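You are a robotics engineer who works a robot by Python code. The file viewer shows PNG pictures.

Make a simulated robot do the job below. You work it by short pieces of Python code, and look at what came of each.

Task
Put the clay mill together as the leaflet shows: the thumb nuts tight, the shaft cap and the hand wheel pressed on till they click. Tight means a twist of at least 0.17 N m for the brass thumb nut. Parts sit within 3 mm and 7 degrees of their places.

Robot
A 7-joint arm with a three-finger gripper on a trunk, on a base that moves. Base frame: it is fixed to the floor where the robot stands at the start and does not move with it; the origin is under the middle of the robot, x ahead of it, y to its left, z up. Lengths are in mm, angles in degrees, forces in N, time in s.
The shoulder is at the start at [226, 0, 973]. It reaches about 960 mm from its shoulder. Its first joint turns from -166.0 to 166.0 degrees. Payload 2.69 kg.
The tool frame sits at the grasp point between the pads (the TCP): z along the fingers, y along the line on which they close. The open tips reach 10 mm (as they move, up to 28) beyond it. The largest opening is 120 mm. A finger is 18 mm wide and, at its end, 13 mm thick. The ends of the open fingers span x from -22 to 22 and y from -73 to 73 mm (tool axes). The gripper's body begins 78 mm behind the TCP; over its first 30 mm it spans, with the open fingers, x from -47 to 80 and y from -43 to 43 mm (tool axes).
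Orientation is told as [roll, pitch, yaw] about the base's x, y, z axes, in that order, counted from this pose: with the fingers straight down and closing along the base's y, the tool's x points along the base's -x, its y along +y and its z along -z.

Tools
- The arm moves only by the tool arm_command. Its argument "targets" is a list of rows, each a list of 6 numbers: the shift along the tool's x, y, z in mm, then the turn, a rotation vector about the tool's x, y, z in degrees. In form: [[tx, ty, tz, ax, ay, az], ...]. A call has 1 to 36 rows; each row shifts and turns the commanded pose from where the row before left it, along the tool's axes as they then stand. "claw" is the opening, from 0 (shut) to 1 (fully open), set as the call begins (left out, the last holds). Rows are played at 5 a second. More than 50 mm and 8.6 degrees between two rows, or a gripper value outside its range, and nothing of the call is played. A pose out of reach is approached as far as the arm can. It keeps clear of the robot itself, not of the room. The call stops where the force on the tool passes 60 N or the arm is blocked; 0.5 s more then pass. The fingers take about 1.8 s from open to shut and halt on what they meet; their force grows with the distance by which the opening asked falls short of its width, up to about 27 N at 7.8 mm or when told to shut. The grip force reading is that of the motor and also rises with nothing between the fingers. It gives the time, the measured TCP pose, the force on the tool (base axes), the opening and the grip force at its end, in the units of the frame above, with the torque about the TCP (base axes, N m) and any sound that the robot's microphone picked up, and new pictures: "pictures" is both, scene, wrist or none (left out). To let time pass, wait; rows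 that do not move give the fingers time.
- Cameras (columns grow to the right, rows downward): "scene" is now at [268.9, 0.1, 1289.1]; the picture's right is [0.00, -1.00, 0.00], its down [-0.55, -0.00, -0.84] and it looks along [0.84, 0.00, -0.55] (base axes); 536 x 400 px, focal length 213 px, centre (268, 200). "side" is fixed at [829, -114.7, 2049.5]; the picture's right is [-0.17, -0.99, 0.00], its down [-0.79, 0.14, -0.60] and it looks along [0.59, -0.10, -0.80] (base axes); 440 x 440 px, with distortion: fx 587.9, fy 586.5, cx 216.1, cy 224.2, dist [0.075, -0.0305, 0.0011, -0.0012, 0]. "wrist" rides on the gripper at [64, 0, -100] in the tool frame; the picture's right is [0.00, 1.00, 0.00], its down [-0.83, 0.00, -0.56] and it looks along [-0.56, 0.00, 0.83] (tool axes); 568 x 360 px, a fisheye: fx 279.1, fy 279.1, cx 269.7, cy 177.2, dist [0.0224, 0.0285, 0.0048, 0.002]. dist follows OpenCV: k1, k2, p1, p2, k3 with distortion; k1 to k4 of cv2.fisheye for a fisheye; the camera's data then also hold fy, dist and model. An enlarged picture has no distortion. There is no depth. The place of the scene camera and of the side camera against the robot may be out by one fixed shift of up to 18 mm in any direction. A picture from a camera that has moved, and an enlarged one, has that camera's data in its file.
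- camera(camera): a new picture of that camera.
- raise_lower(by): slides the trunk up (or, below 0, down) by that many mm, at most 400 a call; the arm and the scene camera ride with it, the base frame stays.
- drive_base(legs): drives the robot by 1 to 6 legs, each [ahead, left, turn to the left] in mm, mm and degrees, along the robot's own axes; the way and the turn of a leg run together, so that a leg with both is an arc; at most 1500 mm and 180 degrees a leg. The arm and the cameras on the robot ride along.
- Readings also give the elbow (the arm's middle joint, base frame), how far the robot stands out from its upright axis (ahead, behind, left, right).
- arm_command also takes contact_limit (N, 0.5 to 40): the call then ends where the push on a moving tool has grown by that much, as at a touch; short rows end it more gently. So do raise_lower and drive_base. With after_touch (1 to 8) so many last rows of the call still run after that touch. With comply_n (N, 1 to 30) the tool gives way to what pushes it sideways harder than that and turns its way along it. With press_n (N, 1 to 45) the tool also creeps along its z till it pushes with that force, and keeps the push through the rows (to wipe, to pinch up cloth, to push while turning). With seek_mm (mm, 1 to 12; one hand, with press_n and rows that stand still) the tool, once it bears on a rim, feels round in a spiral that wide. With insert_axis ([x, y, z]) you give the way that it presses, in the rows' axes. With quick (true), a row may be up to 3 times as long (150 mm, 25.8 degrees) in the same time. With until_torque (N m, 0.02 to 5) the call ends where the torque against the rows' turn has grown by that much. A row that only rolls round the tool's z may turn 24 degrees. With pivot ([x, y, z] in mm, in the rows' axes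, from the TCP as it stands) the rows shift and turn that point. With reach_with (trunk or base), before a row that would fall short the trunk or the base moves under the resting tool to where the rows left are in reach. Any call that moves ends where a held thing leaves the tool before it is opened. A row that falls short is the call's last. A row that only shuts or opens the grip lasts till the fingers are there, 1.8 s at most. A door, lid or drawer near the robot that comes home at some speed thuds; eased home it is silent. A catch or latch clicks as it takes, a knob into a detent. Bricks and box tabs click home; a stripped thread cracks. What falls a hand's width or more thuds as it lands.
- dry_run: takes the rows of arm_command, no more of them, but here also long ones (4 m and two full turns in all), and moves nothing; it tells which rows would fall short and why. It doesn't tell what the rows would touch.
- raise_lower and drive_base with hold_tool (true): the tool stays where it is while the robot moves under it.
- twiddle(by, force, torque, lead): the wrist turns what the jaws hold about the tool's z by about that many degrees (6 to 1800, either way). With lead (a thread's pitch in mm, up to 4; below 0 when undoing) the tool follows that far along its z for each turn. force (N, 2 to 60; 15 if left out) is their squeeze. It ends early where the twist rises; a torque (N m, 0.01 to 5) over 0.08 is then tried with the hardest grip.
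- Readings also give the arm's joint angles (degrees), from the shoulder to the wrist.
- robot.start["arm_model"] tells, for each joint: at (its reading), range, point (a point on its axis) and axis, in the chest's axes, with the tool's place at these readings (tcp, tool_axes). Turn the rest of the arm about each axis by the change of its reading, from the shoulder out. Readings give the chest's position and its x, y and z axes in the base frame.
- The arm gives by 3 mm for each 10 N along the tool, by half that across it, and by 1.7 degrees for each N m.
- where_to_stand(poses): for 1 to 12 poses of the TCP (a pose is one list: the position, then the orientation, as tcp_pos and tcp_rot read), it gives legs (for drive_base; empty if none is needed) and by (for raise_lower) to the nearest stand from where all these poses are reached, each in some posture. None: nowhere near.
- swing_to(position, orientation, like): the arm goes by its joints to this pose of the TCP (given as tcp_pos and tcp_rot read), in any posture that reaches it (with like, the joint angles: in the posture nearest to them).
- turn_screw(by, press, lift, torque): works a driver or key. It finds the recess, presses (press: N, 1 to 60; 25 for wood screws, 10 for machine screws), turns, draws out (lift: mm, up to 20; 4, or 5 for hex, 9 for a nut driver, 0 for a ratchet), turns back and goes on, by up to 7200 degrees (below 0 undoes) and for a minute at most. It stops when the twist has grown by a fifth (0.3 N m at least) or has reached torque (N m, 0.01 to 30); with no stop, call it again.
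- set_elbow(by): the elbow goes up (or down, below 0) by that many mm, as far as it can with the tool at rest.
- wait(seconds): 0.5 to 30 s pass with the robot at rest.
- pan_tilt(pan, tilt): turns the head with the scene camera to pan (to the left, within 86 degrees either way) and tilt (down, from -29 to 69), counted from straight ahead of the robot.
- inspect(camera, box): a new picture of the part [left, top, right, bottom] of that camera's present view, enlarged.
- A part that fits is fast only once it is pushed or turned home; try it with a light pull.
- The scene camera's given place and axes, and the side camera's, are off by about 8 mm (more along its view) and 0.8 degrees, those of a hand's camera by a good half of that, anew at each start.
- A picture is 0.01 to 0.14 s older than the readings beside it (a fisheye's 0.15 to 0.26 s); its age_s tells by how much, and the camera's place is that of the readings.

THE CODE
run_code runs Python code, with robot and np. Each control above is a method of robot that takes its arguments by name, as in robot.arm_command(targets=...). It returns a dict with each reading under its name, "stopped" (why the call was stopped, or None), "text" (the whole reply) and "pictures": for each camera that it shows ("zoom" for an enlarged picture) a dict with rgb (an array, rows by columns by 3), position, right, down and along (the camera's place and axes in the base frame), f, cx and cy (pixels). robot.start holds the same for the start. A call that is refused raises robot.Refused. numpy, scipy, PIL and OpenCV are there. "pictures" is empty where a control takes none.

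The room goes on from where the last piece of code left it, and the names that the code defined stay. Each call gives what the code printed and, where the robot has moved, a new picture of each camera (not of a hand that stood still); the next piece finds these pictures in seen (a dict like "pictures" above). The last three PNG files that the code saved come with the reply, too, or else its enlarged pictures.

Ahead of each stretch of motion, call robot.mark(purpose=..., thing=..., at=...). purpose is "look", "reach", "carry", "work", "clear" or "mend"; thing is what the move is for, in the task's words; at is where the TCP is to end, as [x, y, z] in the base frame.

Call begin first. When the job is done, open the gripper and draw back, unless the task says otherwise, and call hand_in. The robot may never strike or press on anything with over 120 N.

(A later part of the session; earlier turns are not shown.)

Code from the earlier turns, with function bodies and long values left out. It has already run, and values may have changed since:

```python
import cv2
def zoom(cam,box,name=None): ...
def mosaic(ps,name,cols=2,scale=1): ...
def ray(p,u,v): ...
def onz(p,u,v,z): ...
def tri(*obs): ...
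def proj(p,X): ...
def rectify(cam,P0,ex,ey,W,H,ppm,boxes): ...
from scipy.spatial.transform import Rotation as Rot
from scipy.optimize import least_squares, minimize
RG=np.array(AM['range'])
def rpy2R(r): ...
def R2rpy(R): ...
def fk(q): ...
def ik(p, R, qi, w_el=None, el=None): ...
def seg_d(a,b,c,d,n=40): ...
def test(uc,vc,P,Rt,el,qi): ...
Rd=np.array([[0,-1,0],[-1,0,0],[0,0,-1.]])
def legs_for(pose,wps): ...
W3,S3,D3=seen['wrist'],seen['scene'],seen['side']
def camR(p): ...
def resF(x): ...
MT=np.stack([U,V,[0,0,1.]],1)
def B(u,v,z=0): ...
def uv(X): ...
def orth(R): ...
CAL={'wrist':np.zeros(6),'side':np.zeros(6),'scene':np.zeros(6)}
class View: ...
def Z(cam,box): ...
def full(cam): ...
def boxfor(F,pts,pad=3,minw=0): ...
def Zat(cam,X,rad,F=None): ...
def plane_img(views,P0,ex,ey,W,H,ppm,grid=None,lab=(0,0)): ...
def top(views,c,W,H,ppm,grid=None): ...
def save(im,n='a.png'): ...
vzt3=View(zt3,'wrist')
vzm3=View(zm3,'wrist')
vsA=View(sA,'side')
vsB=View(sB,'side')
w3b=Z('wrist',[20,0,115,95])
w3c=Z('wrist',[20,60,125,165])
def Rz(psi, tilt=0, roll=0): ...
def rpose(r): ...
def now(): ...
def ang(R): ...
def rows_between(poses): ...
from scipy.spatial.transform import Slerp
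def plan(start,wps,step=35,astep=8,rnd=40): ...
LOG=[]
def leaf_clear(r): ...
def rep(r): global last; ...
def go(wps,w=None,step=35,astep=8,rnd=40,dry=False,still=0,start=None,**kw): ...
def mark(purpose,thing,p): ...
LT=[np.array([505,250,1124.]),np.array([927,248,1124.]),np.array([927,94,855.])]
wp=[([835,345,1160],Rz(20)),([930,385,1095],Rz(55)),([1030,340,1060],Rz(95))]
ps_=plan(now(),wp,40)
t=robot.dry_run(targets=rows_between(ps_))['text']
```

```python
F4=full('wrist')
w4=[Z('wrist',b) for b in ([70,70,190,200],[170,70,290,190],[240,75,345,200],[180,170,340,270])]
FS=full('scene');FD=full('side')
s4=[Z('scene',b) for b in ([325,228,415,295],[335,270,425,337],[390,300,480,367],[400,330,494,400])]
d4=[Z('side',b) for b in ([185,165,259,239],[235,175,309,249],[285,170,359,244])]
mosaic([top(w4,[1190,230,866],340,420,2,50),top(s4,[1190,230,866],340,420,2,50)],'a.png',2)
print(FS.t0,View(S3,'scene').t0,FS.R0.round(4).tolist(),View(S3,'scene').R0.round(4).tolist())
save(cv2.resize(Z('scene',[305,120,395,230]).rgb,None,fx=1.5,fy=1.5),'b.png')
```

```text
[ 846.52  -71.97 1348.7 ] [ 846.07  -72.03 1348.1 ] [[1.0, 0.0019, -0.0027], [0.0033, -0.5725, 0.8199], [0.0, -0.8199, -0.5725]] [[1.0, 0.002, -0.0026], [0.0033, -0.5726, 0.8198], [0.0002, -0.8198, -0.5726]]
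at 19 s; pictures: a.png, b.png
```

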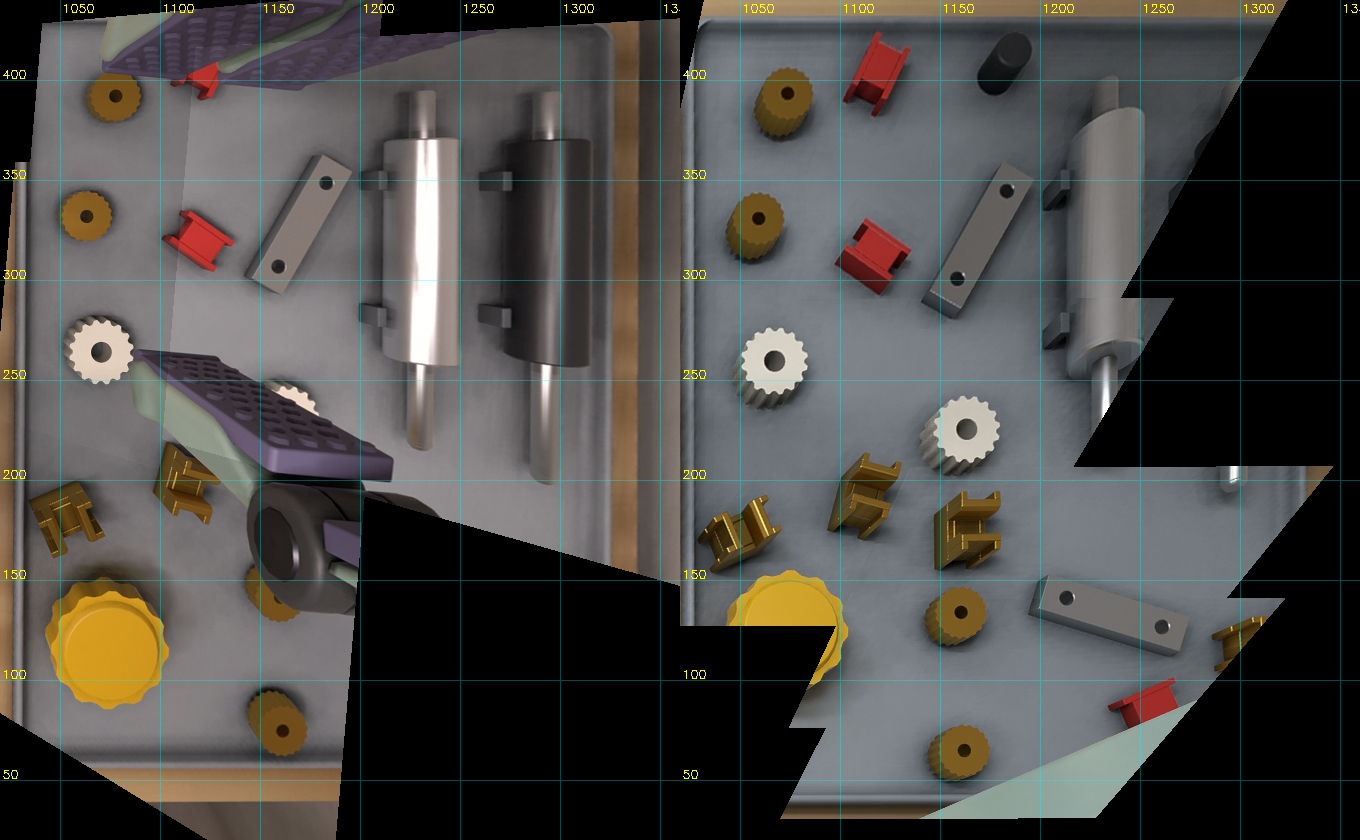

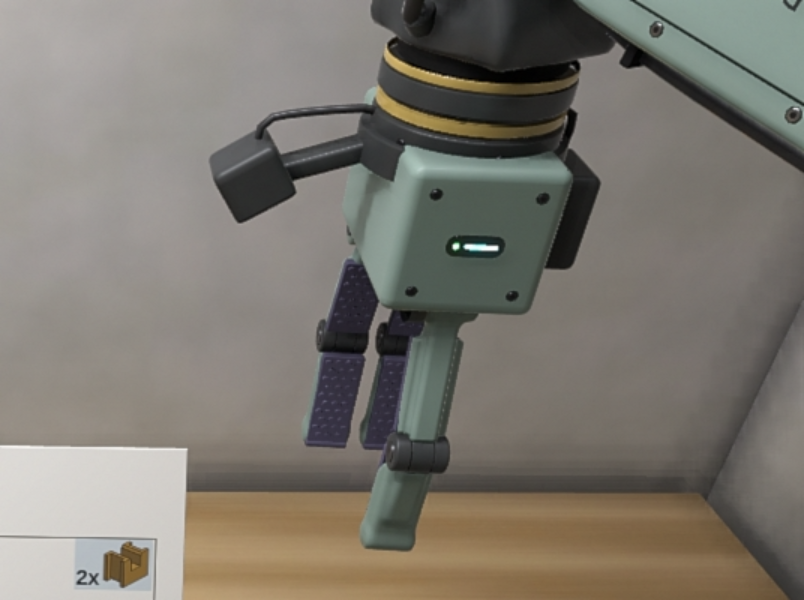

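```python
from scipy import ndimage as ndi
def circ(view,c,rad,search=8,sign=1,ppm=10,n=None,ex=(1,0,0),ey=(0,1,0),tol=0.25,dbg=None):
    # circle of given radius in the plane through c; sign=+1: darker inside
    W=2*(rad+search+2);im=plane_img(view,c,ex,ey,W,W,ppm)
    if (im.sum(2)==0).mean()>0.35: return None
    g=ndi.gaussian_filter(im.astype(float).sum(2)/3,ppm*0.15);gy,gx=np.gradient(g)
    bad=ndi.binary_dilation(im.sum(2)==0,iterations=4);gx[bad]=0;gy[bad]=0
    mag=np.hypot(gx,gy);k=np.percentile(mag,90)+1e-6;nx,ny=gx/(mag+k),gy/(mag+k)
    best=None
    for rr in rad*np.array([0.88,0.94,1,1.06,1.12]):
        m=int(rr*ppm)+3;yy,xx=np.mgrid[-m:m+1,-m:m+1];d=np.hypot(xx,yy)+1e-6;ring=np.exp(-(d-rr*ppm)**2/2);ring/=ring.sum()
        sc=sign*(cv2.filter2D(nx,-1,ring*xx/d)+cv2.filter2D(ny,-1,ring*yy/d))
        Y,X=np.mgrid[:sc.shape[0],:sc.shape[1]];sc[np.hypot(X-W*ppm/2,Y-W*ppm/2)>search*ppm]=-9
        i=np.unravel_index(sc.argmax(),sc.shape)
        if best is None or sc[i]>best[0]: best=(sc[i],i[1],i[0],rr*ppm)
    s,x,y,rp=best
    A=np.linspace(0,2*np.pi,72,endpoint=False);rs=np.linspace(-tol*ppm*2,tol*ppm*2,41)
    for it in range(2):
        px=x+np.cos(A)[:,None]*(rp+rs);py=y+np.sin(A)[:,None]*(rp+rs)
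        gr=sign*(ndi.map_coordinates(gx,[py,px],order=1)*np.cos(A)[:,None]+ndi.map_coordinates(gy,[py,px],order=1)*np.sin(A)[:,None])
        j=gr.argmax(1);ex_,ey_=px[np.arange(72),j],py[np.arange(72),j];wt=np.clip(gr.max(1)/(np.median(gr.max(1))+1e-6),0,1)
        f=least_squares(lambda p:wt*(np.hypot(ex_-p[0],ey_-p[1])-p[2]),[x,y,rp],loss='soft_l1',f_scale=0.7);x,y,rp=f.x
    X=np.array(c,float)+np.array(ex)*(x/ppm-W/2)+np.array(ey)*(W/2-y/ppm)
    if dbg is not None:
        cv2.circle(im,(int(x*16),int(y*16)),int(rp*16),(0,255,0),1,cv2.LINE_AA,4);dbg.append(cv2.resize(im,(160,160),interpolation=cv2.INTER_AREA))
    return X,rp/ppm,s,np.median(abs(f.fun))/ppm
PTS={'n1':[1074,390,866],'n2':[1061,328,866],'n3':[1160,135,866],'n4':[1161,68,866],'g1':[1068,260,868],'g2':[1162,226,868],'s1a':[1181,345,863],'s1b':[1157,302,863],'s2a':[1212,143,863],'s2b':[1259,129,863]}
PTS={k:np.array(v,float) for k,v in PTS.items()}
RAD={'n':3,'g':5.2,'s':3.6}
OBS=[];GR={}
def addviews(gname,views,names=None,search=9,off=(0,0,0),minscore=0.45,dbg=None):
    GR[gname]=views
    for k in (names or PTS):
        c=PTS[k]+off;cand=[]
        for v in views:
            t,R=v.pose()
            if (c-t)@R[:,2]<20: continue
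            q=v.proj(c)[0];h,w=v.rgb.shape[:2]
            if 15<q[0]<w-15 and 15<q[1]<h-15: cand.append((-v.f,id(v),v))
        for _,_,v in sorted(cand)[:1]:
            d=[];o=circ(v,c,RAD[k[0]],search,dbg=d)
            if o and o[2]>minscore and o[3]<0.15:
                OBS.append((gname,v,k,v.proj(o[0])[0]));print(gname,k,o[0][:2],'r%.2f s%.2f e%.2f'%o[1:])
                if dbg is not None: dbg+=d
dbg=[]
addviews('w3',[vzt3,w3b,w3c],dbg=dbg);addviews('w4',w4,dbg=dbg);addviews('s4',s4,dbg=dbg);addviews('d4',d4,off=(22,-10,0),dbg=dbg)
mosaic(dbg,'a.png',9)
```

```text
w3 n1 [1072.52  386.51] r3.20 s0.68 e0.03
w3 n3 [1160.6   136.25] r3.27 s0.86 e0.03
w3 g1 [1066.25  257.84] r5.13 s0.70 e0.02
w3 g2 [1160.08  225.57] r5.16 s0.68 e0.03
w3 s1a [1181.24  343.77] r3.45 s0.80 e0.07
w3 s1b [1157.69  301.22] r3.49 s0.77 e0.05
w3 s2a [1214.1   145.75] r3.55 s0.76 e0.05
w3 s2b [1261.58  131.7 ] r3.51 s0.73 e0.07
w4 n1 [1077.65  392.22] r3.29 s0.85 e0.02
w4 n2 [1063.15  331.93] r3.28 s0.88 e0.01
w4 n4 [1161.13   74.72] r3.24 s0.73 e0.02
w4 g1 [1069.77  264.65] r5.14 s0.87 e0.00
w4 s1b [1160.85  306.55] r3.53 s0.81 e0.03
s4 n1 [1073.59  393.59] r3.33 s0.79 e0.05
s4 n2 [1059.11  331.  ] r3.33 s0.80 e0.05
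s4 n3 [1160.29  134.06] r3.35 s0.87 e0.03
s4 n4 [1161.91   64.97] r3.36 s0.87 e0.02
s4 g1 [1066.18  258.34] r5.27 s0.75 e0.04
s4 g2 [1161.87  224.39] r5.27 s0.85 e0.03
s4 s1a [1185.26  347.25] r3.59 s0.76 e0.07
s4 s1b [1160.33  303.12] r3.60 s0.72 e0.07
s4 s2a [1215.3   142.51] r3.66 s0.82 e0.05
s4 s2b [1263.25  127.94] r3.67 s0.87 e0.06
d4 n1 [1094.76  380.79] r3.43 s0.84 e0.03
d4 n3 [1181.91  122.4 ] r3.42 s0.86 e0.02
d4 n4 [1183.55   53.2 ] r3.41 s0.83 e0.02
d4 g1 [1086.23  247.78] r5.38 s0.79 e0.02
d4 g2 [1183.18  213.77] r5.39 s0.72 e0.02
d4 s1a [1207.06  336.17] r3.71 s0.82 e0.04
d4 s1b [1181.78  292.12] r3.72 s0.78 e0.03
d4 s2a [1237.57  131.36] r3.73 s0.75 e0.05
d4 s2b [1286.42  116.61] r3.74 s0.83 e0.04
at 19 s; pictures: a.png
```

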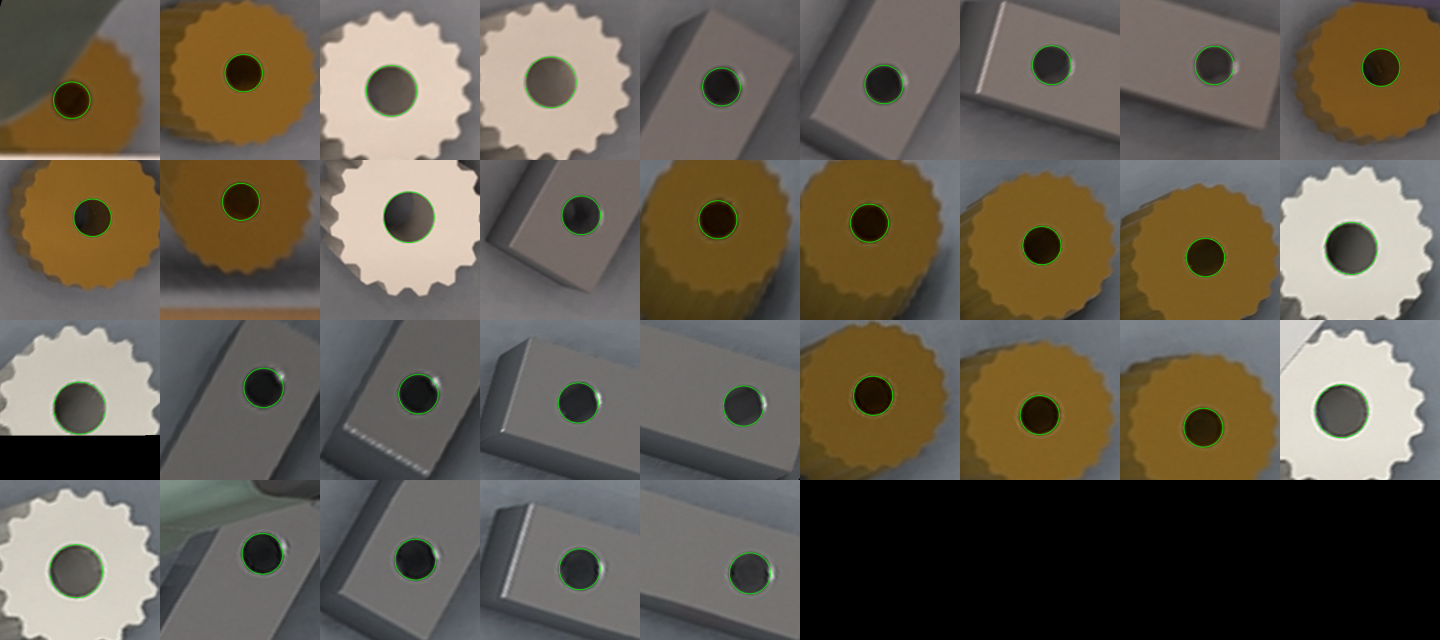

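```python
for k,p in {'tRB':[817,440,972],'tRF':[817,390,972],'tLB':[692,440,972],'tLF':[692,390,972]}.items(): PTS[k]=np.array(p,float)
for k,a,b in [('tRB',(vsA,134,37),(119,417)),('tRF',(vsA,254,84),(114,319)),('tLB',(vsB,122.5,61.5),(442,417)),('tLF',(vsB,246,114),(459,319))]:
    OBS.append(('d4',a[0],k,np.array(a[1:],float)));OBS.append(('w3',vzm3,k,np.array(b,float)))
GR['d4']=d4+[vsA,vsB];GR['w3']=GR['w3']+[vzm3]
EXTRA=[]
def BA(sp=0.6,sr=0.1,verbose=True):
    names=sorted({o[2] for o in OBS});groups=sorted({o[0] for o in OBS if o[1].kind!='side'})
    cams=['wrist','side','scene']
    x0=np.r_[np.concatenate([CAL[c] for c in cams]),np.concatenate([PTS[k] for k in names]),np.concatenate([GR[g][0].dp for g in groups])]
    def unpack(x):
        return {c:x[6*i:6*i+6] for i,c in enumerate(cams)},{k:x[18+3*i:21+3*i] for i,k in enumerate(names)},{g:x[18+3*len(names)+6*i:24+3*len(names)+6*i] for i,g in enumerate(groups)}
    def res(x):
        cal,P,dp=unpack(x);o=[];cache={}
        for g,v,k,q in OBS:
            if g not in cache: cache[g]=v.pose(cal[v.kind],dp.get(g,np.zeros(6)))
            t,R=cache[g];c=(P[k]-t)@R
            e=np.array([v.f*c[0]/c[2]+v.cx-q[0],v.fy*c[1]/c[2]+v.cy-q[1]])
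            o+=list(e/max(0.7,0.1*v.f/c[2]))
        o+=list(cal['wrist']/np.r_[[3]*3,[0.006]*3])+list(cal['side']/np.r_[[12]*3,[0.01]*3])+list(cal['scene']/np.r_[[12]*3,[0.01]*3])
        for g in groups: o+=list(dp[g]/np.r_[[sp]*3,[np.radians(sr)]*3])
        for t in 'ngst':
            zs_=[P[k][2] for k in names if k[0]==t]
            o+=[(z-np.mean(zs_))/0.1 for z in zs_]
        for f in EXTRA: o+=list(f(cal,P))
        return np.array(o)
    s=least_squares(res,x0,x_scale='jac',loss='soft_l1',f_scale=2);cal,P,dp=unpack(s.x)
    for c in cams: CAL[c]=cal[c].copy()
    for k in names: PTS[k]=P[k].copy()
    for g in groups:
        for v in GR[g]: v.dp=dp[g].copy()
    sd=np.sqrt(np.diag(np.linalg.inv(s.jac.T@s.jac)))
    if verbose:
        for i,c in enumerate(cams): print(c,CAL[c][:3],np.degrees(CAL[c][3:]),'sd',sd[6*i:6*i+3],np.degrees(sd[6*i+3:6*i+6]))
        for g in groups: print(g,dp[g][:3],np.degrees(dp[g][3:]))
        print({k:PTS[k].round(1).tolist() for k in names});e=s.fun[:2*len(OBS)].reshape(-1,2)
        print('rms',np.sqrt((e**2).mean()),[(OBS[i][0],OBS[i][2],e[i].round(1).tolist()) for i in np.argsort(-abs(e).max(1))[:4]])
BA()
wp=[([1130,255,1000],Rz(155))]
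mark('reach','brass bearing',wp[-1][0])
go(wp,w=40)
```

```text
wrist [ 2.15 -0.59 -1.47] [-0.63 -0.07 -0.03] sd [1.29 1.56 3.01] [0.16 0.18 0.23]
side [  0.95   8.24 -16.41] [-0.07 -0.39  0.04] sd [6.44 5.16 6.97] [0.17 0.23 0.23]
scene [ 4.62  8.24 -9.77] [-0.21  0.38 -0.26] sd [2.47 2.79 3.85] [0.24 0.27 0.24]
s4 [ 0.01  0.02 -0.02] [-0.01 -0.01 -0.  ]
w3 [ 0.03 -0.04  0.38] [ 0.08 -0.02 -0.23]
w4 [-0.04  0.   -0.32] [0.02 0.03 0.23]
{'g1': [1073.8, 261.8, 862.1], 'g2': [1169.4, 228.3, 862.2], 'n1': [1080.0, 392.4, 863.5], 'n2': [1065.5, 331.1, 863.5], 'n3': [1165.6, 137.3, 863.5], 'n4': [1167.1, 69.0, 863.5], 's1a': [1191.9, 349.2, 858.4], 's1b': [1167.0, 305.4, 858.4], 's2a': [1222.0, 146.6, 858.4], 's2b': [1270.0, 132.2, 858.4], 'tLB': [688.0, 459.9, 956.4], 'tLF': [687.9, 410.4, 956.4], 'tRB': [820.2, 460.1, 956.4], 'tRF': [820.1, 410.1, 956.4]}
rms 0.26222086200412065 [('w3', 'tRB', [-0.2, 0.8]), ('w4', 'n1', [-0.1, -0.5]), ('w3', 'tRF', [-0.1, -0.5]), ('w4', 'n4', [0.5, 0.1])]
t21 cam [1129.48  256.55 1000.47] [154.84   0.12   0.03] tcp-cam [-1.72  0.41  1.33] F [-0.28  0.06  0.8 ] T [-0.01 -0.01  0.01] w 40.1 g 0.1
    q [93.1, 111.4, -76.5, 102.3, -66.1, 97.6, -11.3] elbow [1183.  -97. 1172.] leaf 231 trunk 1.0 stop: None ["joints allow a turn about the tool's z of: [10.0, -160.0]"]
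at 21 s; pictures: scene, wrist, side
```

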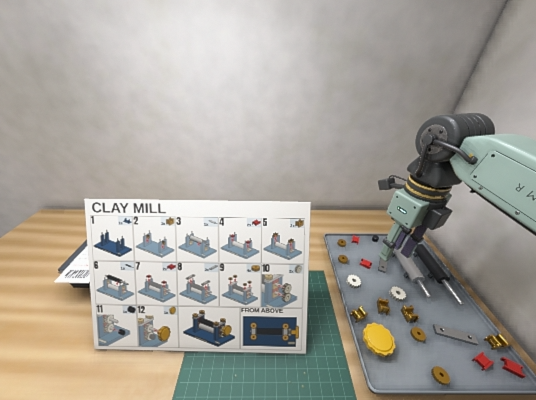

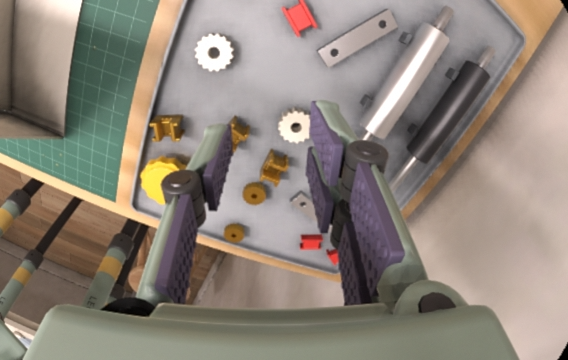

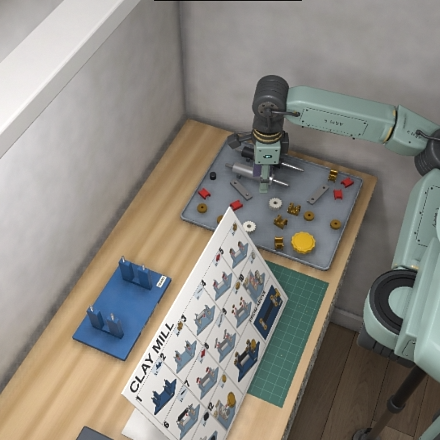

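```python
def tiles(gname,names=None,rad=14,**kw):
    F=full('wrist');vs=[]
    for k in (names or [k for k in PTS if k[0]!='t']):
        t,R=F.pose()
        if (PTS[k]-t)@R[:,2]<30: continue
        q=F.proj(PTS[k])[0]
        if 8<q[0]<560 and 8<q[1]<295:
            try: vs.append((k,Z('wrist',boxfor(F,[PTS[k]+rad*np.array(d) for d in [(1,1,0),(-1,1,0),(1,-1,0),(-1,-1,0)]],0,60))))
            except robot.Refused as e: pass
    for k,v in vs: addviews(gname,[v],[k],**kw)
    GR[gname]=[v for k,v in vs]+[F];return F
dbg=[];F5=tiles('w5',search=5,dbg=dbg);mosaic(dbg,'a.png',9)
BA()
w5=Z('wrist',[215,105,315,205]);w5.dp=F5.dp
save(cv2.resize(w5.rgb,None,fx=1.5,fy=1.5),'b.png')
```

```text
w5 n3 [1165.09  139.19] r3.38 s0.83 e0.02
w5 n4 [1166.69   71.16] r3.36 s0.84 e0.02
w5 g1 [1073.28  263.24] r5.35 s0.89 e0.01
w5 g2 [1168.7   229.73] r5.32 s0.84 e0.02
w5 s1a [1191.31  350.58] r3.70 s0.73 e0.04
w5 s1b [1166.6  307.1] r3.75 s0.79 e0.05
w5 s2a [1221.25  148.56] r3.66 s0.81 e0.04
wrist [ 1.86 -0.27 -1.44] [-0.66 -0.02 -0.02] sd [0.98 1.22 3.  ] [0.11 0.17 0.22]
side [  0.47   8.16 -14.88] [-0.09 -0.41  0.02] sd [5.32 4.61 5.57] [0.14 0.2  0.21]
scene [ 5.02  8.83 -9.12] [-0.25  0.34 -0.23] sd [2.21 2.29 3.55] [0.19 0.25 0.22]
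s4 [ 0.01  0.02 -0.02] [-0.01 -0.01 -0.  ]
w3 [ 0.19 -0.01  0.44] [ 0.07 -0.05 -0.23]
w4 [-0.32  0.21 -0.29] [0.05 0.07 0.28]
w5 [ 0.11 -0.25 -0.08] [-0.03 -0.02 -0.01]
{'g1': [1074.0, 262.6, 861.6], 'g2': [1169.7, 229.0, 861.7], 'n1': [1080.2, 393.5, 862.7], 'n2': [1065.8, 332.1, 862.7], 'n3': [1166.2, 138.0, 862.7], 'n4': [1167.8, 69.6, 862.7], 's1a': [1192.4, 350.2, 857.6], 's1b': [1167.6, 306.5, 857.6], 's2a': [1222.6, 147.3, 857.6], 's2b': [1270.8, 132.9, 857.6], 'tLB': [687.6, 460.8, 956.1], 'tLF': [687.4, 411.2, 956.1], 'tRB': [819.9, 461.1, 956.1], 'tRF': [819.9, 411.0, 956.1]}
rms 0.24159249225059456 [('w3', 'tRB', [-0.2, 0.8]), ('w4', 's1b', [0.8, 0.2]), ('w4', 'g1', [-0.6, 0.0]), ('d4', 'g1', [-0.3, -0.6])]
at 21 s; pictures: a.png, b.png
```

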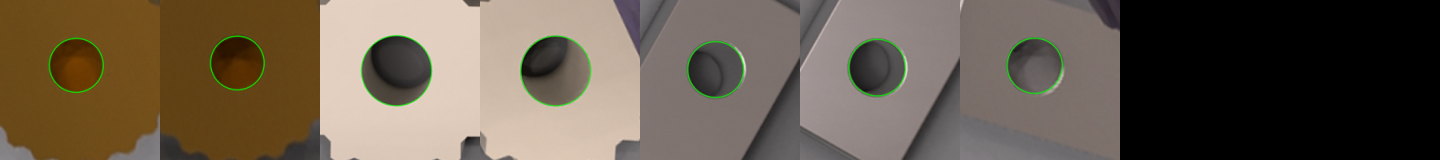

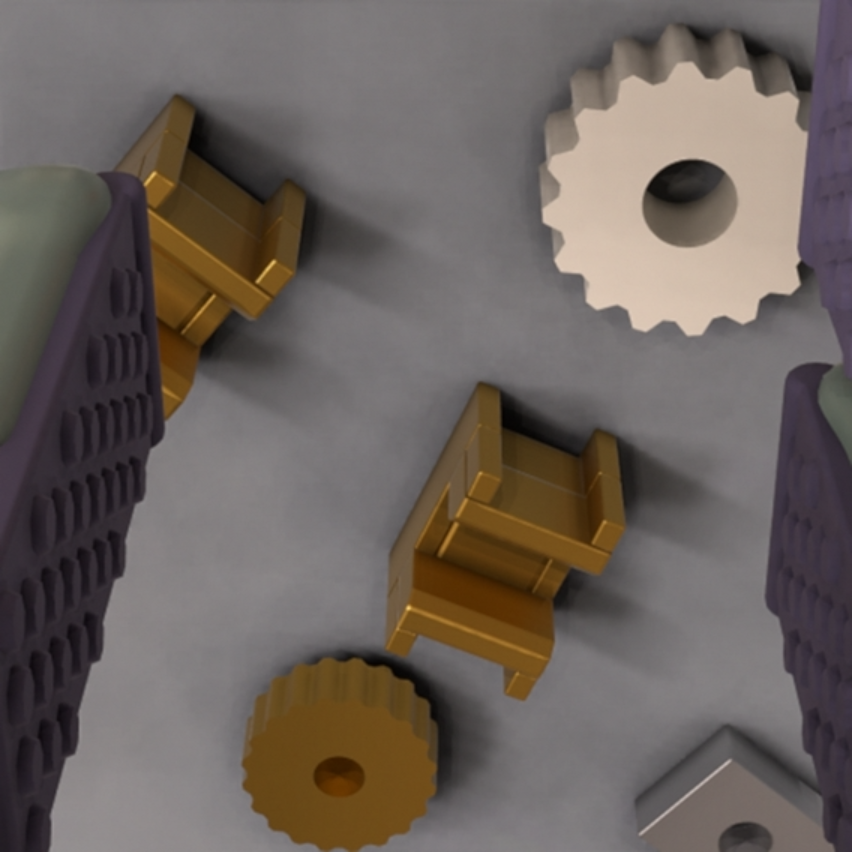

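```python
def draw(view,segs,scale=1.5,im=None,col=(0,255,0)):
    if im is None: im=cv2.resize(view.rgb,None,fx=scale,fy=scale,interpolation=cv2.INTER_CUBIC)
    for a,b in segs:
        q=view.proj(np.array([a,b],float))*scale
        if np.abs(q).max()<1e4: cv2.line(im,tuple(int(x*16) for x in q[0]),tuple(int(x*16) for x in q[1]),col,1,cv2.LINE_AA,4)
    return im
def loop(P): return [(P[i],P[(i+1)%len(P)]) for i in range(len(P))]
def padsegs(view,w,tip=28,L=40):
    p,R=view.tool();S=[]
    for x0,x1,y in [(-9,9,-w/2),(4,22,w/2),(-22,-4,w/2)]:
        S+=loop([p+R@np.array(c) for c in [(x0,y,tip),(x1,y,tip),(x1,y,tip-L),(x0,y,tip-L)]])
    return S
fl=Z('wrist',[185,115,255,215]);fr=Z('wrist',[290,90,370,240])
mosaic([draw(fl,padsegs(fl,40.1)),draw(fr,padsegs(fr,40.1))],'a.png',2)
def yawR(a): return Rot.from_euler('z',a,degrees=True).as_matrix()
picks=[((478,469),(-1,1,1)),((624,527),(1,1,1)),((524,700),(1,-1,1)),((387,648),(-1,-1,1)),((481,382),(-1,1,0)),((616,436),(1,1,0))]
def resb(x): return np.concatenate([w5.proj(np.array([x[0],x[1],851.7])+yawR(x[2])@(np.array(c)*[x[3]/2,x[4]/2,x[5]]))[0]-np.array(q)/1.5 for q,c in picks])
s=least_squares(resb,[1160,178,0,20,28,22]);print(s.x,s.fun)
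cb=s.x
im=top(w5,[cb[0],cb[1],851.7+cb[5]],50,50,14,5)
sb=Zat('scene',[cb[0],cb[1],863],22);sb.dp=s4[0].dp
mosaic([im,cv2.resize(sb.rgb,None,fx=1.6,fy=1.6)],'b.png',2)
```

```text
[1169.89  179.93    0.8    18.59   27.57   21.17] [ 1.48  0.56  0.47 -0.44  0.37 -0.45 -0.78  0.23 -1.07 -0.09 -0.6   0.16]
at 21 s; pictures: a.png, b.png
```

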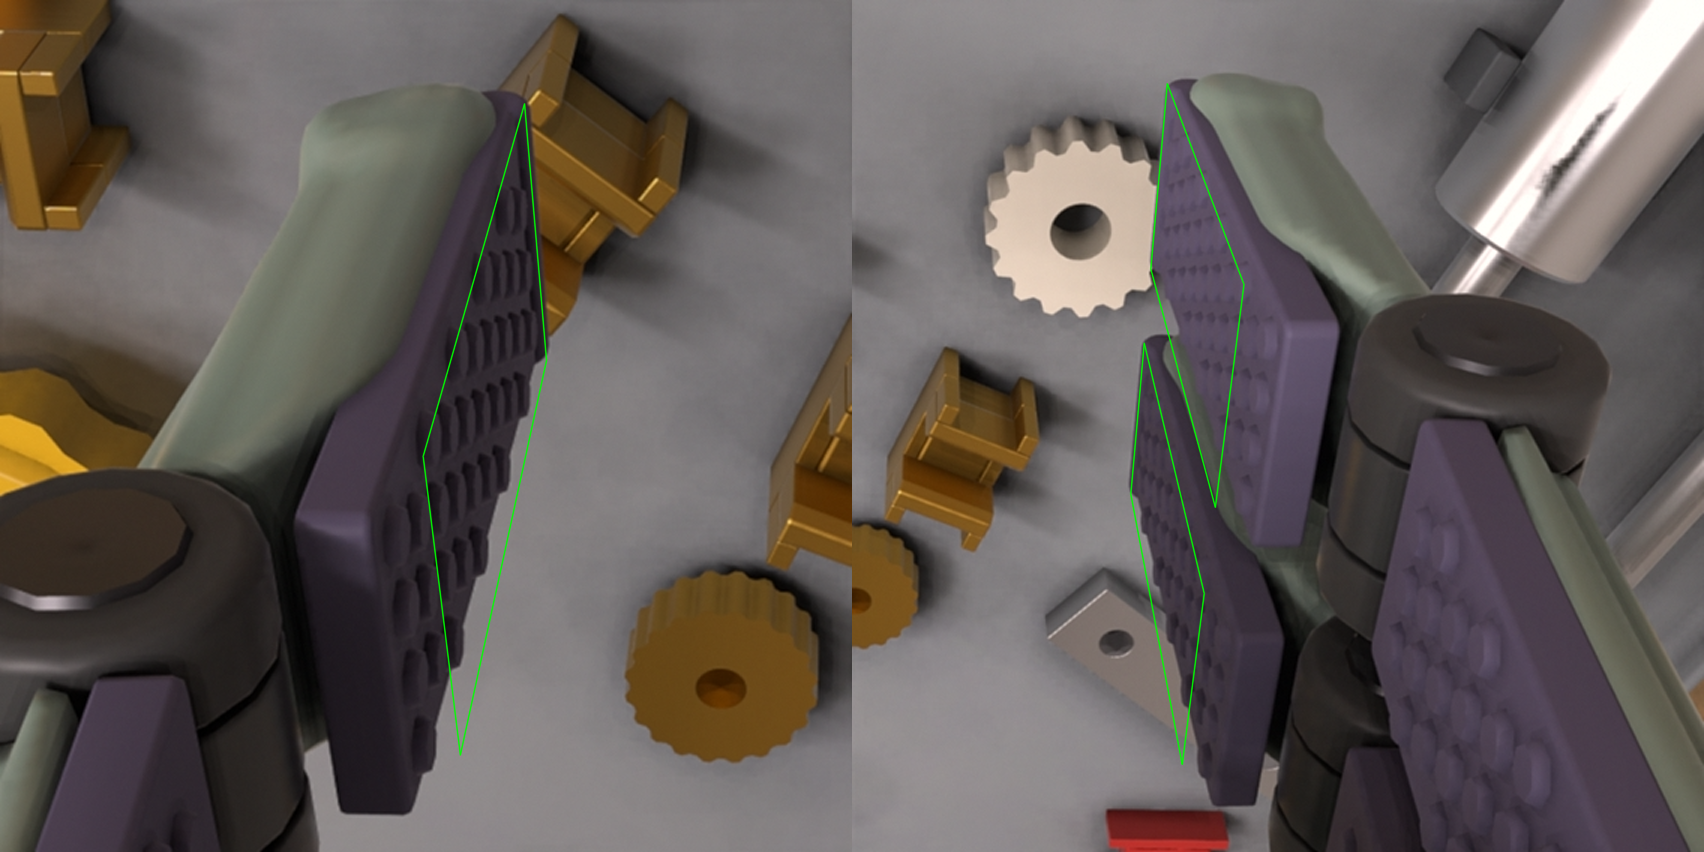

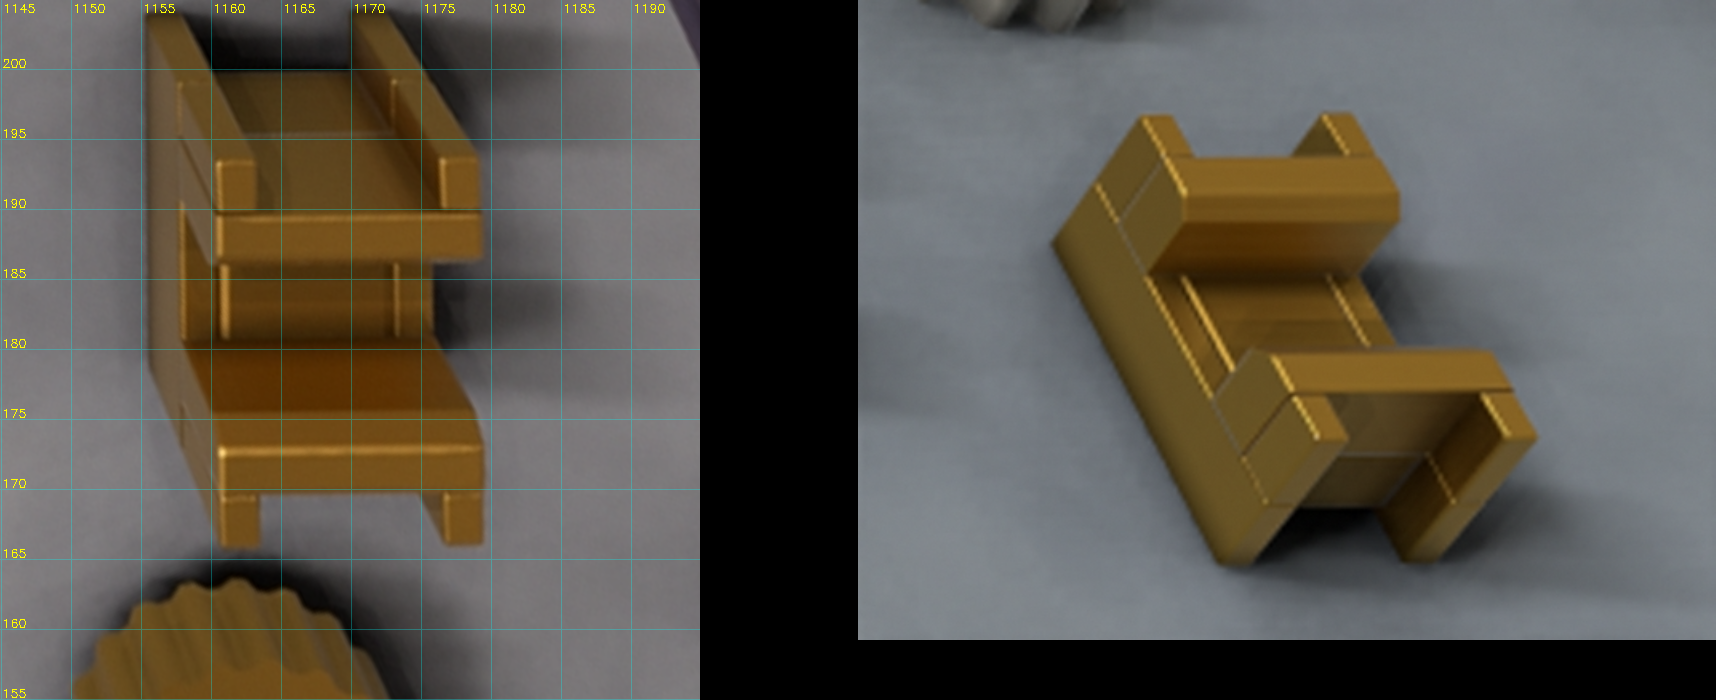

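```python
FLOOR=851.7
def grip(w,n=1):
    r=robot.arm_command(targets=[[0.]*6]*n,claw=float(max(w,0)/120));rep(r);return r
P=np.array([1169.9,179.9,FLOOR+8+27]);R=Rz(180-0.8)
mark('reach','brass bearing',P)
go([(P+[0,0,45],R),(P,R)],w=32,step=25,rnd=25,still=1)
F6=full('wrist');w6=Z('wrist',[205,90,335,220])
save(cv2.resize(w6.rgb,None,fx=1.5,fy=1.5),'a.png')
```

```text
t23 cam [1169.17  178.28  886.92] [179.3   -0.11   0.22] tcp-cam [-1.32 -0.11  1.08] F [0.17 0.11 0.1 ] T [-0.01 -0.03  0.  ] w 32.0 g 0.0
    q [107.5, 105.2, -85.9, 115.5, -74.2, 87.1, 7.9] elbow [1187. -183. 1132.] leaf 250 trunk 1.0 stop: None ["joints allow a turn about the tool's z of: [60.0, -180.0]"]
at 23 s; pictures: scene, wrist, side, a.png
```

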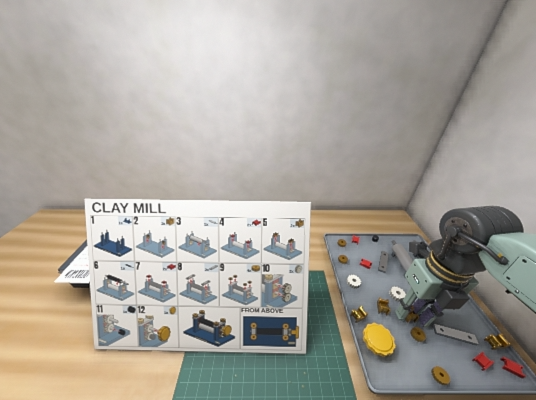

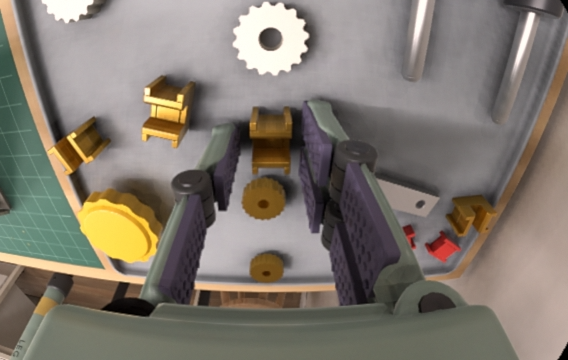

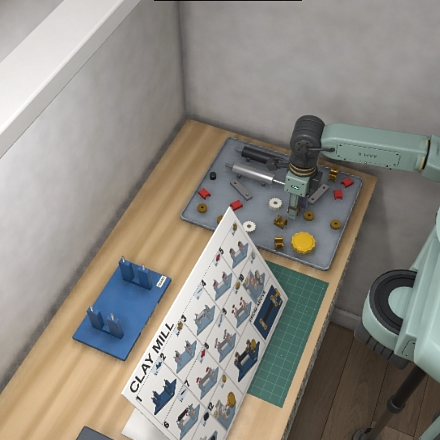

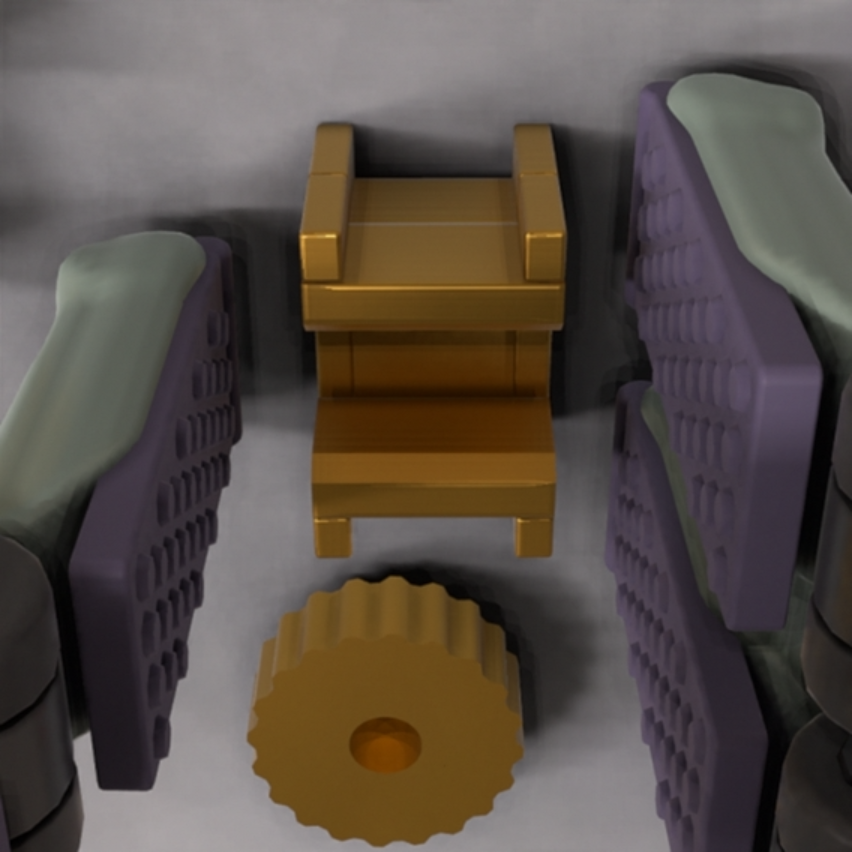

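```python
dbg=[];F6=tiles('w6',search=4,dbg=dbg,names=['n3','n4','g2','s2b']);BA();w6.dp=F6.dp;w5.dp=F5.dp
def bear_pts(x):
    T,L,H,fl_,bd=x
    return lambda a,b,c: np.array([{1:T/2,-1:-T/2,2:T/2-fl_,-2:-T/2+fl_}[a],{1:L/2,-1:-L/2,2:bd/2,-2:-bd/2}[b],c*H])
pk=[(w5,q,c) for q,c in picks]+[(w6,q,c) for q,c in [((316,123),(-1,1,0)),((553,124),(1,1,0)),((301,233),(-1,1,1)),((567,234),(1,1,1)),((338,233),(-2,1,1)),((526,234),(2,1,1)),((314,557),(-1,-1,1)),((552,557),(1,-1,1)),((351,557),(-2,-1,1)),((514,557),(2,-1,1)),((303,284),(-1,2,1)),((564,284),(1,2,1)),((313,519),(-1,-2,1)),((554,519),(1,-2,1)),((355,178),(-2,2,0)),((514,178),(2,2,0))]]
def resb(x):
    f=bear_pts(x[4:9]);return np.r_[np.concatenate([v.proj(x[:3]+(x[9:12] if v is w5 else 0)+yawR(x[3])@f(*c))[0]-np.array(q)/1.5 for v,q,c in pk]),x[9:12]/0.2]
s=least_squares(resb,[1170,180,851.7,0,19,28,21,3,20,0,0,0]);print(s.x,s.fun)
mark('reach','brass bearing',P)
grip(13)
w7=Z('wrist',[205,90,335,220]);save(cv2.resize(w7.rgb,None,fx=1.5,fy=1.5),'a.png')
```

```text
w6 n3 [1165.63  138.8 ] r3.41 s0.80 e0.01
w6 n4 [1167.68   70.29] r3.40 s0.84 e0.01
w6 g2 [1168.53  230.22] r5.37 s0.85 e0.02
w6 s2b [1270.64  134.09] r3.71 s0.73 e0.03
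wrist [ 1.95 -0.15 -1.49] [-0.66 -0.03 -0.05] sd [0.94 0.98 3.01] [0.1  0.16 0.21]
side [  2.1    7.94 -16.29] [-0.09 -0.46 -0.08] sd [4.36 4.45 4.76] [0.13 0.2  0.21]
scene [ 5.81  9.59 -9.02] [-0.27  0.24 -0.28] sd [2.02 2.04 3.54] [0.18 0.25 0.22]
s4 [ 0.01  0.02 -0.02] [-0.01 -0.01 -0.  ]
w3 [0.38 0.11 0.31] [ 0.08 -0.05 -0.15]
w4 [-0.48  0.27 -0.24] [0.05 0.09 0.37]
w5 [-0.33  0.08  0.11] [-0.02  0.    0.08]
w6 [ 0.41 -0.54 -0.12] [-0.03 -0.01 -0.18]
{'g1': [1073.7, 263.1, 862.4], 'g2': [1169.1, 229.8, 862.5], 'n1': [1079.6, 393.8, 863.4], 'n2': [1065.3, 332.4, 863.4], 'n3': [1165.9, 138.9, 863.4], 'n4': [1167.7, 70.6, 863.4], 's1a': [1191.6, 350.7, 858.3], 's1b': [1166.9, 307.1, 858.3], 's2a': [1222.1, 148.3, 858.3], 's2b': [1270.2, 133.9, 858.3], 'tLB': [687.4, 460.1, 956.8], 'tLF': [687.4, 410.6, 956.8], 'tRB': [819.5, 460.6, 956.8], 'tRF': [819.5, 410.7, 956.8]}
rms 0.26837943760246163 [('w3', 'tRB', [-0.2, 0.8]), ('w4', 'g1', [-0.8, 0.0]), ('d4', 'g1', [-0.3, -0.8]), ('w6', 'g2', [0.7, 0.2])]
[1169.81  180.14  851.83    0.65   18.84   27.69   21.1     2.86   19.71   -0.09    0.14   -0.14] [ 1.3   0.16  1.21  0.03  0.24  0.1  -1.8  -0.01 -1.15 -0.2   0.2   0.9   0.48  2.72 -1.7   2.04 -0.51  0.01 -0.03 -0.62  1.85  0.02  0.25 -0.62
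  0.53  0.79 -0.39  0.96 -0.16  0.82  0.94  0.94 -0.29  0.59  0.32  0.65 -0.06 -2.04 -0.38 -1.89 -1.03 -2.46 -0.31 -2.46 -0.46  0.68 -0.7 ]
t24 cam [1169.18  178.4   886.63] [179.31  -0.11   0.23] tcp-cam [-1.38 -0.15  1.07] F [ 0.28  0.67 -0.3 ] T [ 0.04 -0.    0.02] w 19.2 g 16.1
    q [107.4, 105.2, -85.9, 115.5, -74.3, 87.1, 7.9] elbow [1186. -184. 1130.] leaf 249 trunk 1.0 stop: None ['mean force: [0.08, 0.0, -0.14]', "joints allow a turn about the tool's z of: [60.0, -180.0]"]
at 24 s; pictures: scene, wrist, side, a.png
```

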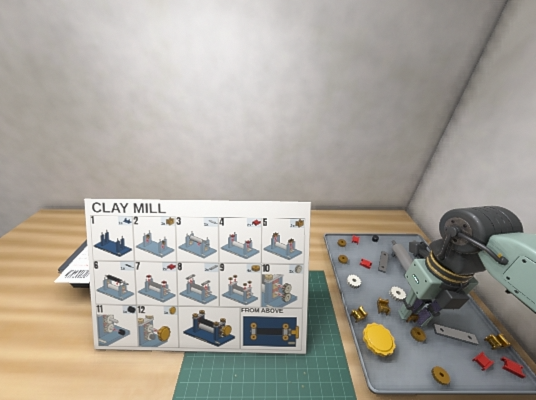

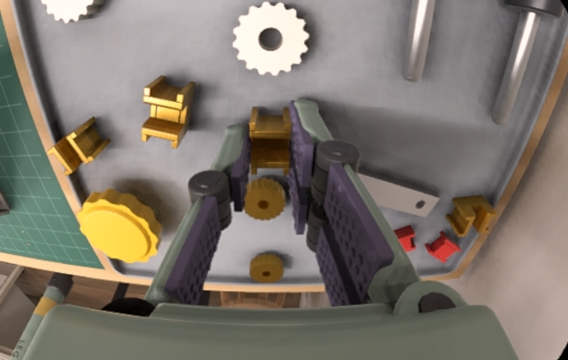

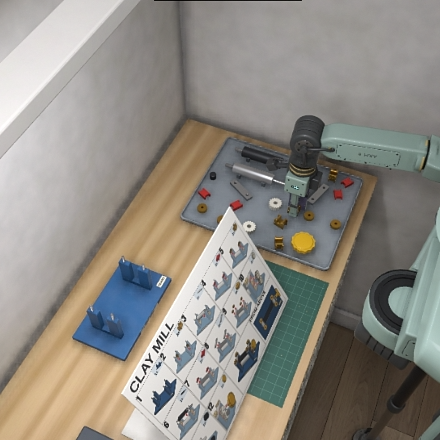

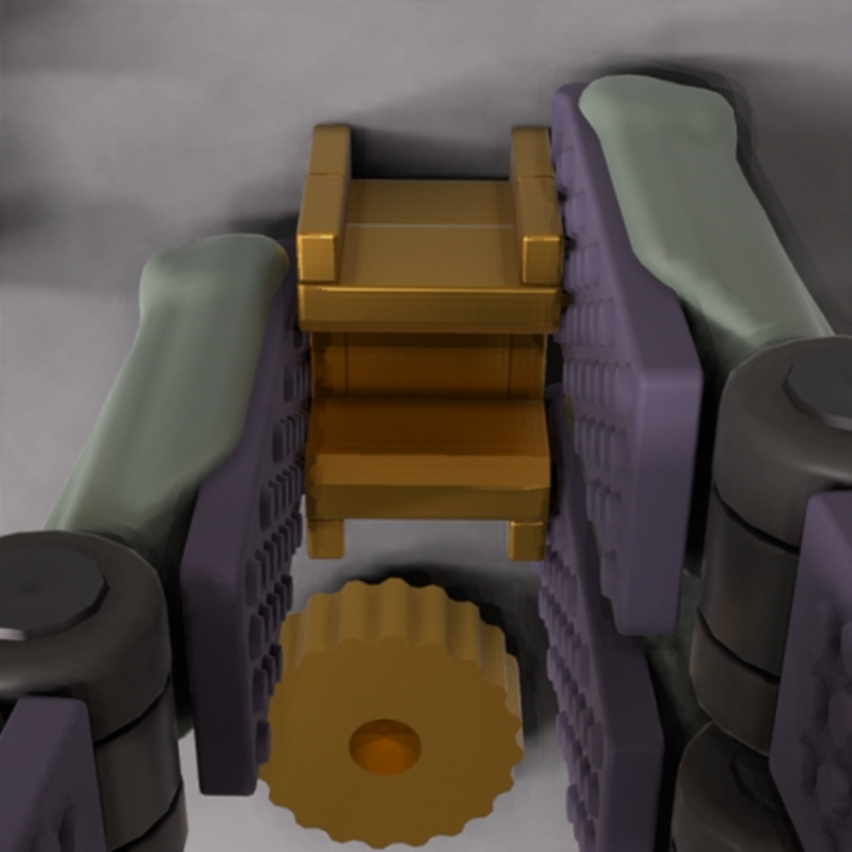

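```python
BD=np.array([18.84,27.7,21.1,2.86,19.7])
p,R=now()
mark('carry','brass bearing',[819.5,435.6,1005])
go([(p+[0,0,60],R),([1060,370,1000],Rz(180)),([930,432,1008],Rz(180))],step=40)
```

```text
t27 cam [ 932.12  432.78 1006.59] [179.81   0.1   -0.28] tcp-cam [-1.83  0.73  1.91] F [ 0.19 -0.11 -1.1 ] T [ 0.03 -0.01  0.03] w 19.2 g 15.7
    q [52.9, 114.6, -86.3, 81.6, -66.4, 96.8, 31.2] elbow [1086.  114. 1186.] leaf 140 trunk 1.0 stop: None ["joints allow a turn about the tool's z of: [140.0, -200.0]"]
at 27 s; pictures: scene, wrist, side
```

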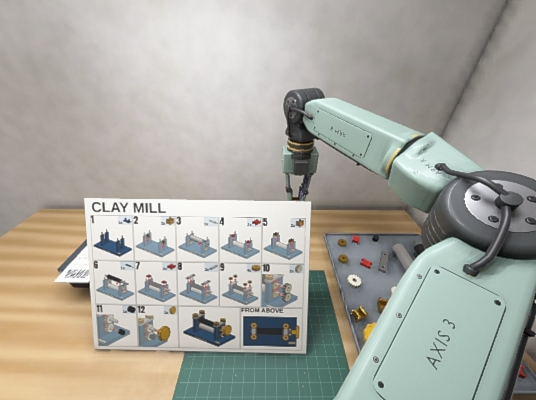

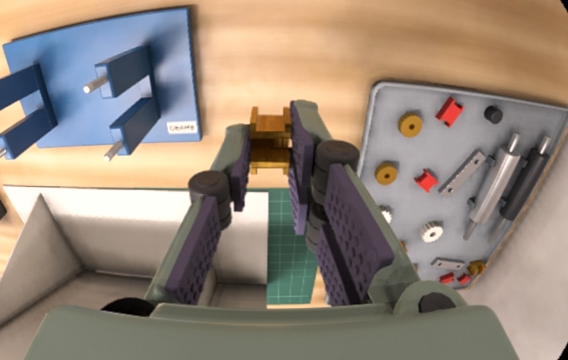

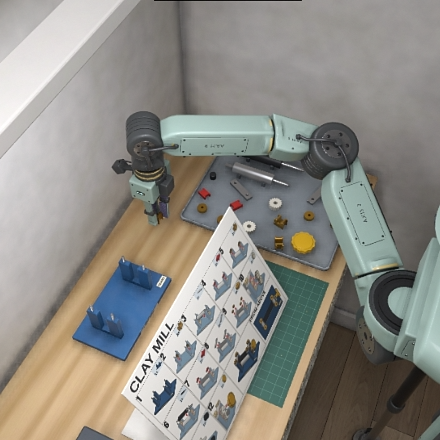

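```python
dbg=[];F8=tiles('w8',search=4,dbg=dbg,names=['n1','n2','g2','s1a','s1b'])
w8a=Z('wrist',[70,30,210,170]);w8b=Z('wrist',[0,30,80,170])
mosaic([cv2.resize(v.rgb,None,fx=1.5,fy=1.5) for v in (w8a,w8b)],'a.png',2)
def simq(q,poses,r=None):
    r=r or last;C=np.array(r['chest position']);A=np.array(r['chest axes']).T;q=np.array(q,float);out=[]
    for p,R in poses:
        pc=A.T@(B(*p)-C);Rc=A.T@MT@R
        for it in range(6):
            t,Rq,pts=fk(q);e=np.r_[pc-t,300*Rot.from_matrix(Rc@Rq.T).as_rotvec()];J=np.zeros((6,7))
            for i in range(7):
                d=q.copy();d[i]+=0.01;t2,R2,_=fk(d);J[:,i]=np.r_[t2-t,300*Rot.from_matrix(R2@Rq.T).as_rotvec()]/0.01
            dq=np.linalg.pinv(J)@e;lim=((q+dq>RG[:,1])|(q+dq<RG[:,0]))
            if lim.any(): J[:,lim]=0;dq=np.linalg.pinv(J)@e
            q=q+dq
        pts=np.array([uv(C+A@x) for x in fk(q)[2]])
        out.append((q.copy(),pts,min(seg_d(pts[i],pts[j],LT[k],LT[k+1]) for i,j in [(1,3),(3,4),(4,5)] for k in (0,1))))
    return out
l=LOG[-2];o=simq(l[5],plan((l[3],l[4]),[(l[3]+[0,0,60],l[4]),([1060,370,1000],Rz(180)),([930,432,1008],Rz(180))],40));print(o[-1][0],LOG[-1][5])
for u_ in (819,687):
    o=simq(last['joint angles'],plan(now(),[([u_,435,1005],Rz(180)),([u_,435,905],Rz(180))],40));print(o[-1][0],o[-1][1][3],[round(x[2]) for x in o])
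```

```text
w8 n1 [1078.97  394.48] r3.40 s0.92 e0.00
w8 n2 [1064.61  333.23] r3.39 s0.93 e0.02
w8 g2 [1167.98  231.61] r5.27 s0.89 e0.02
w8 s1a [1190.8   351.82] r3.65 s0.74 e0.03
w8 s1b [1166.09  308.29] r3.65 s0.79 e0.05
[ 53.2  116.79 -88.78  81.8  -63.59  94.78  30.23] [52.9, 114.6, -86.3, 81.6, -66.4, 96.8, 31.2]
[ 43.06 108.93 -93.57  89.77 -71.02  86.71  45.78] [1053.8   159.92 1149.63] [140, 127, 117, 106, 93, 77, 65]
[ 26.57 109.49 -96.04  84.13 -69.96  86.31  56.09] [ 967.33  206.59 1151.54] [140, 127, 116, 108, 99, 90, 81, 68, 50, 30]
at 27 s; pictures: a.png
```

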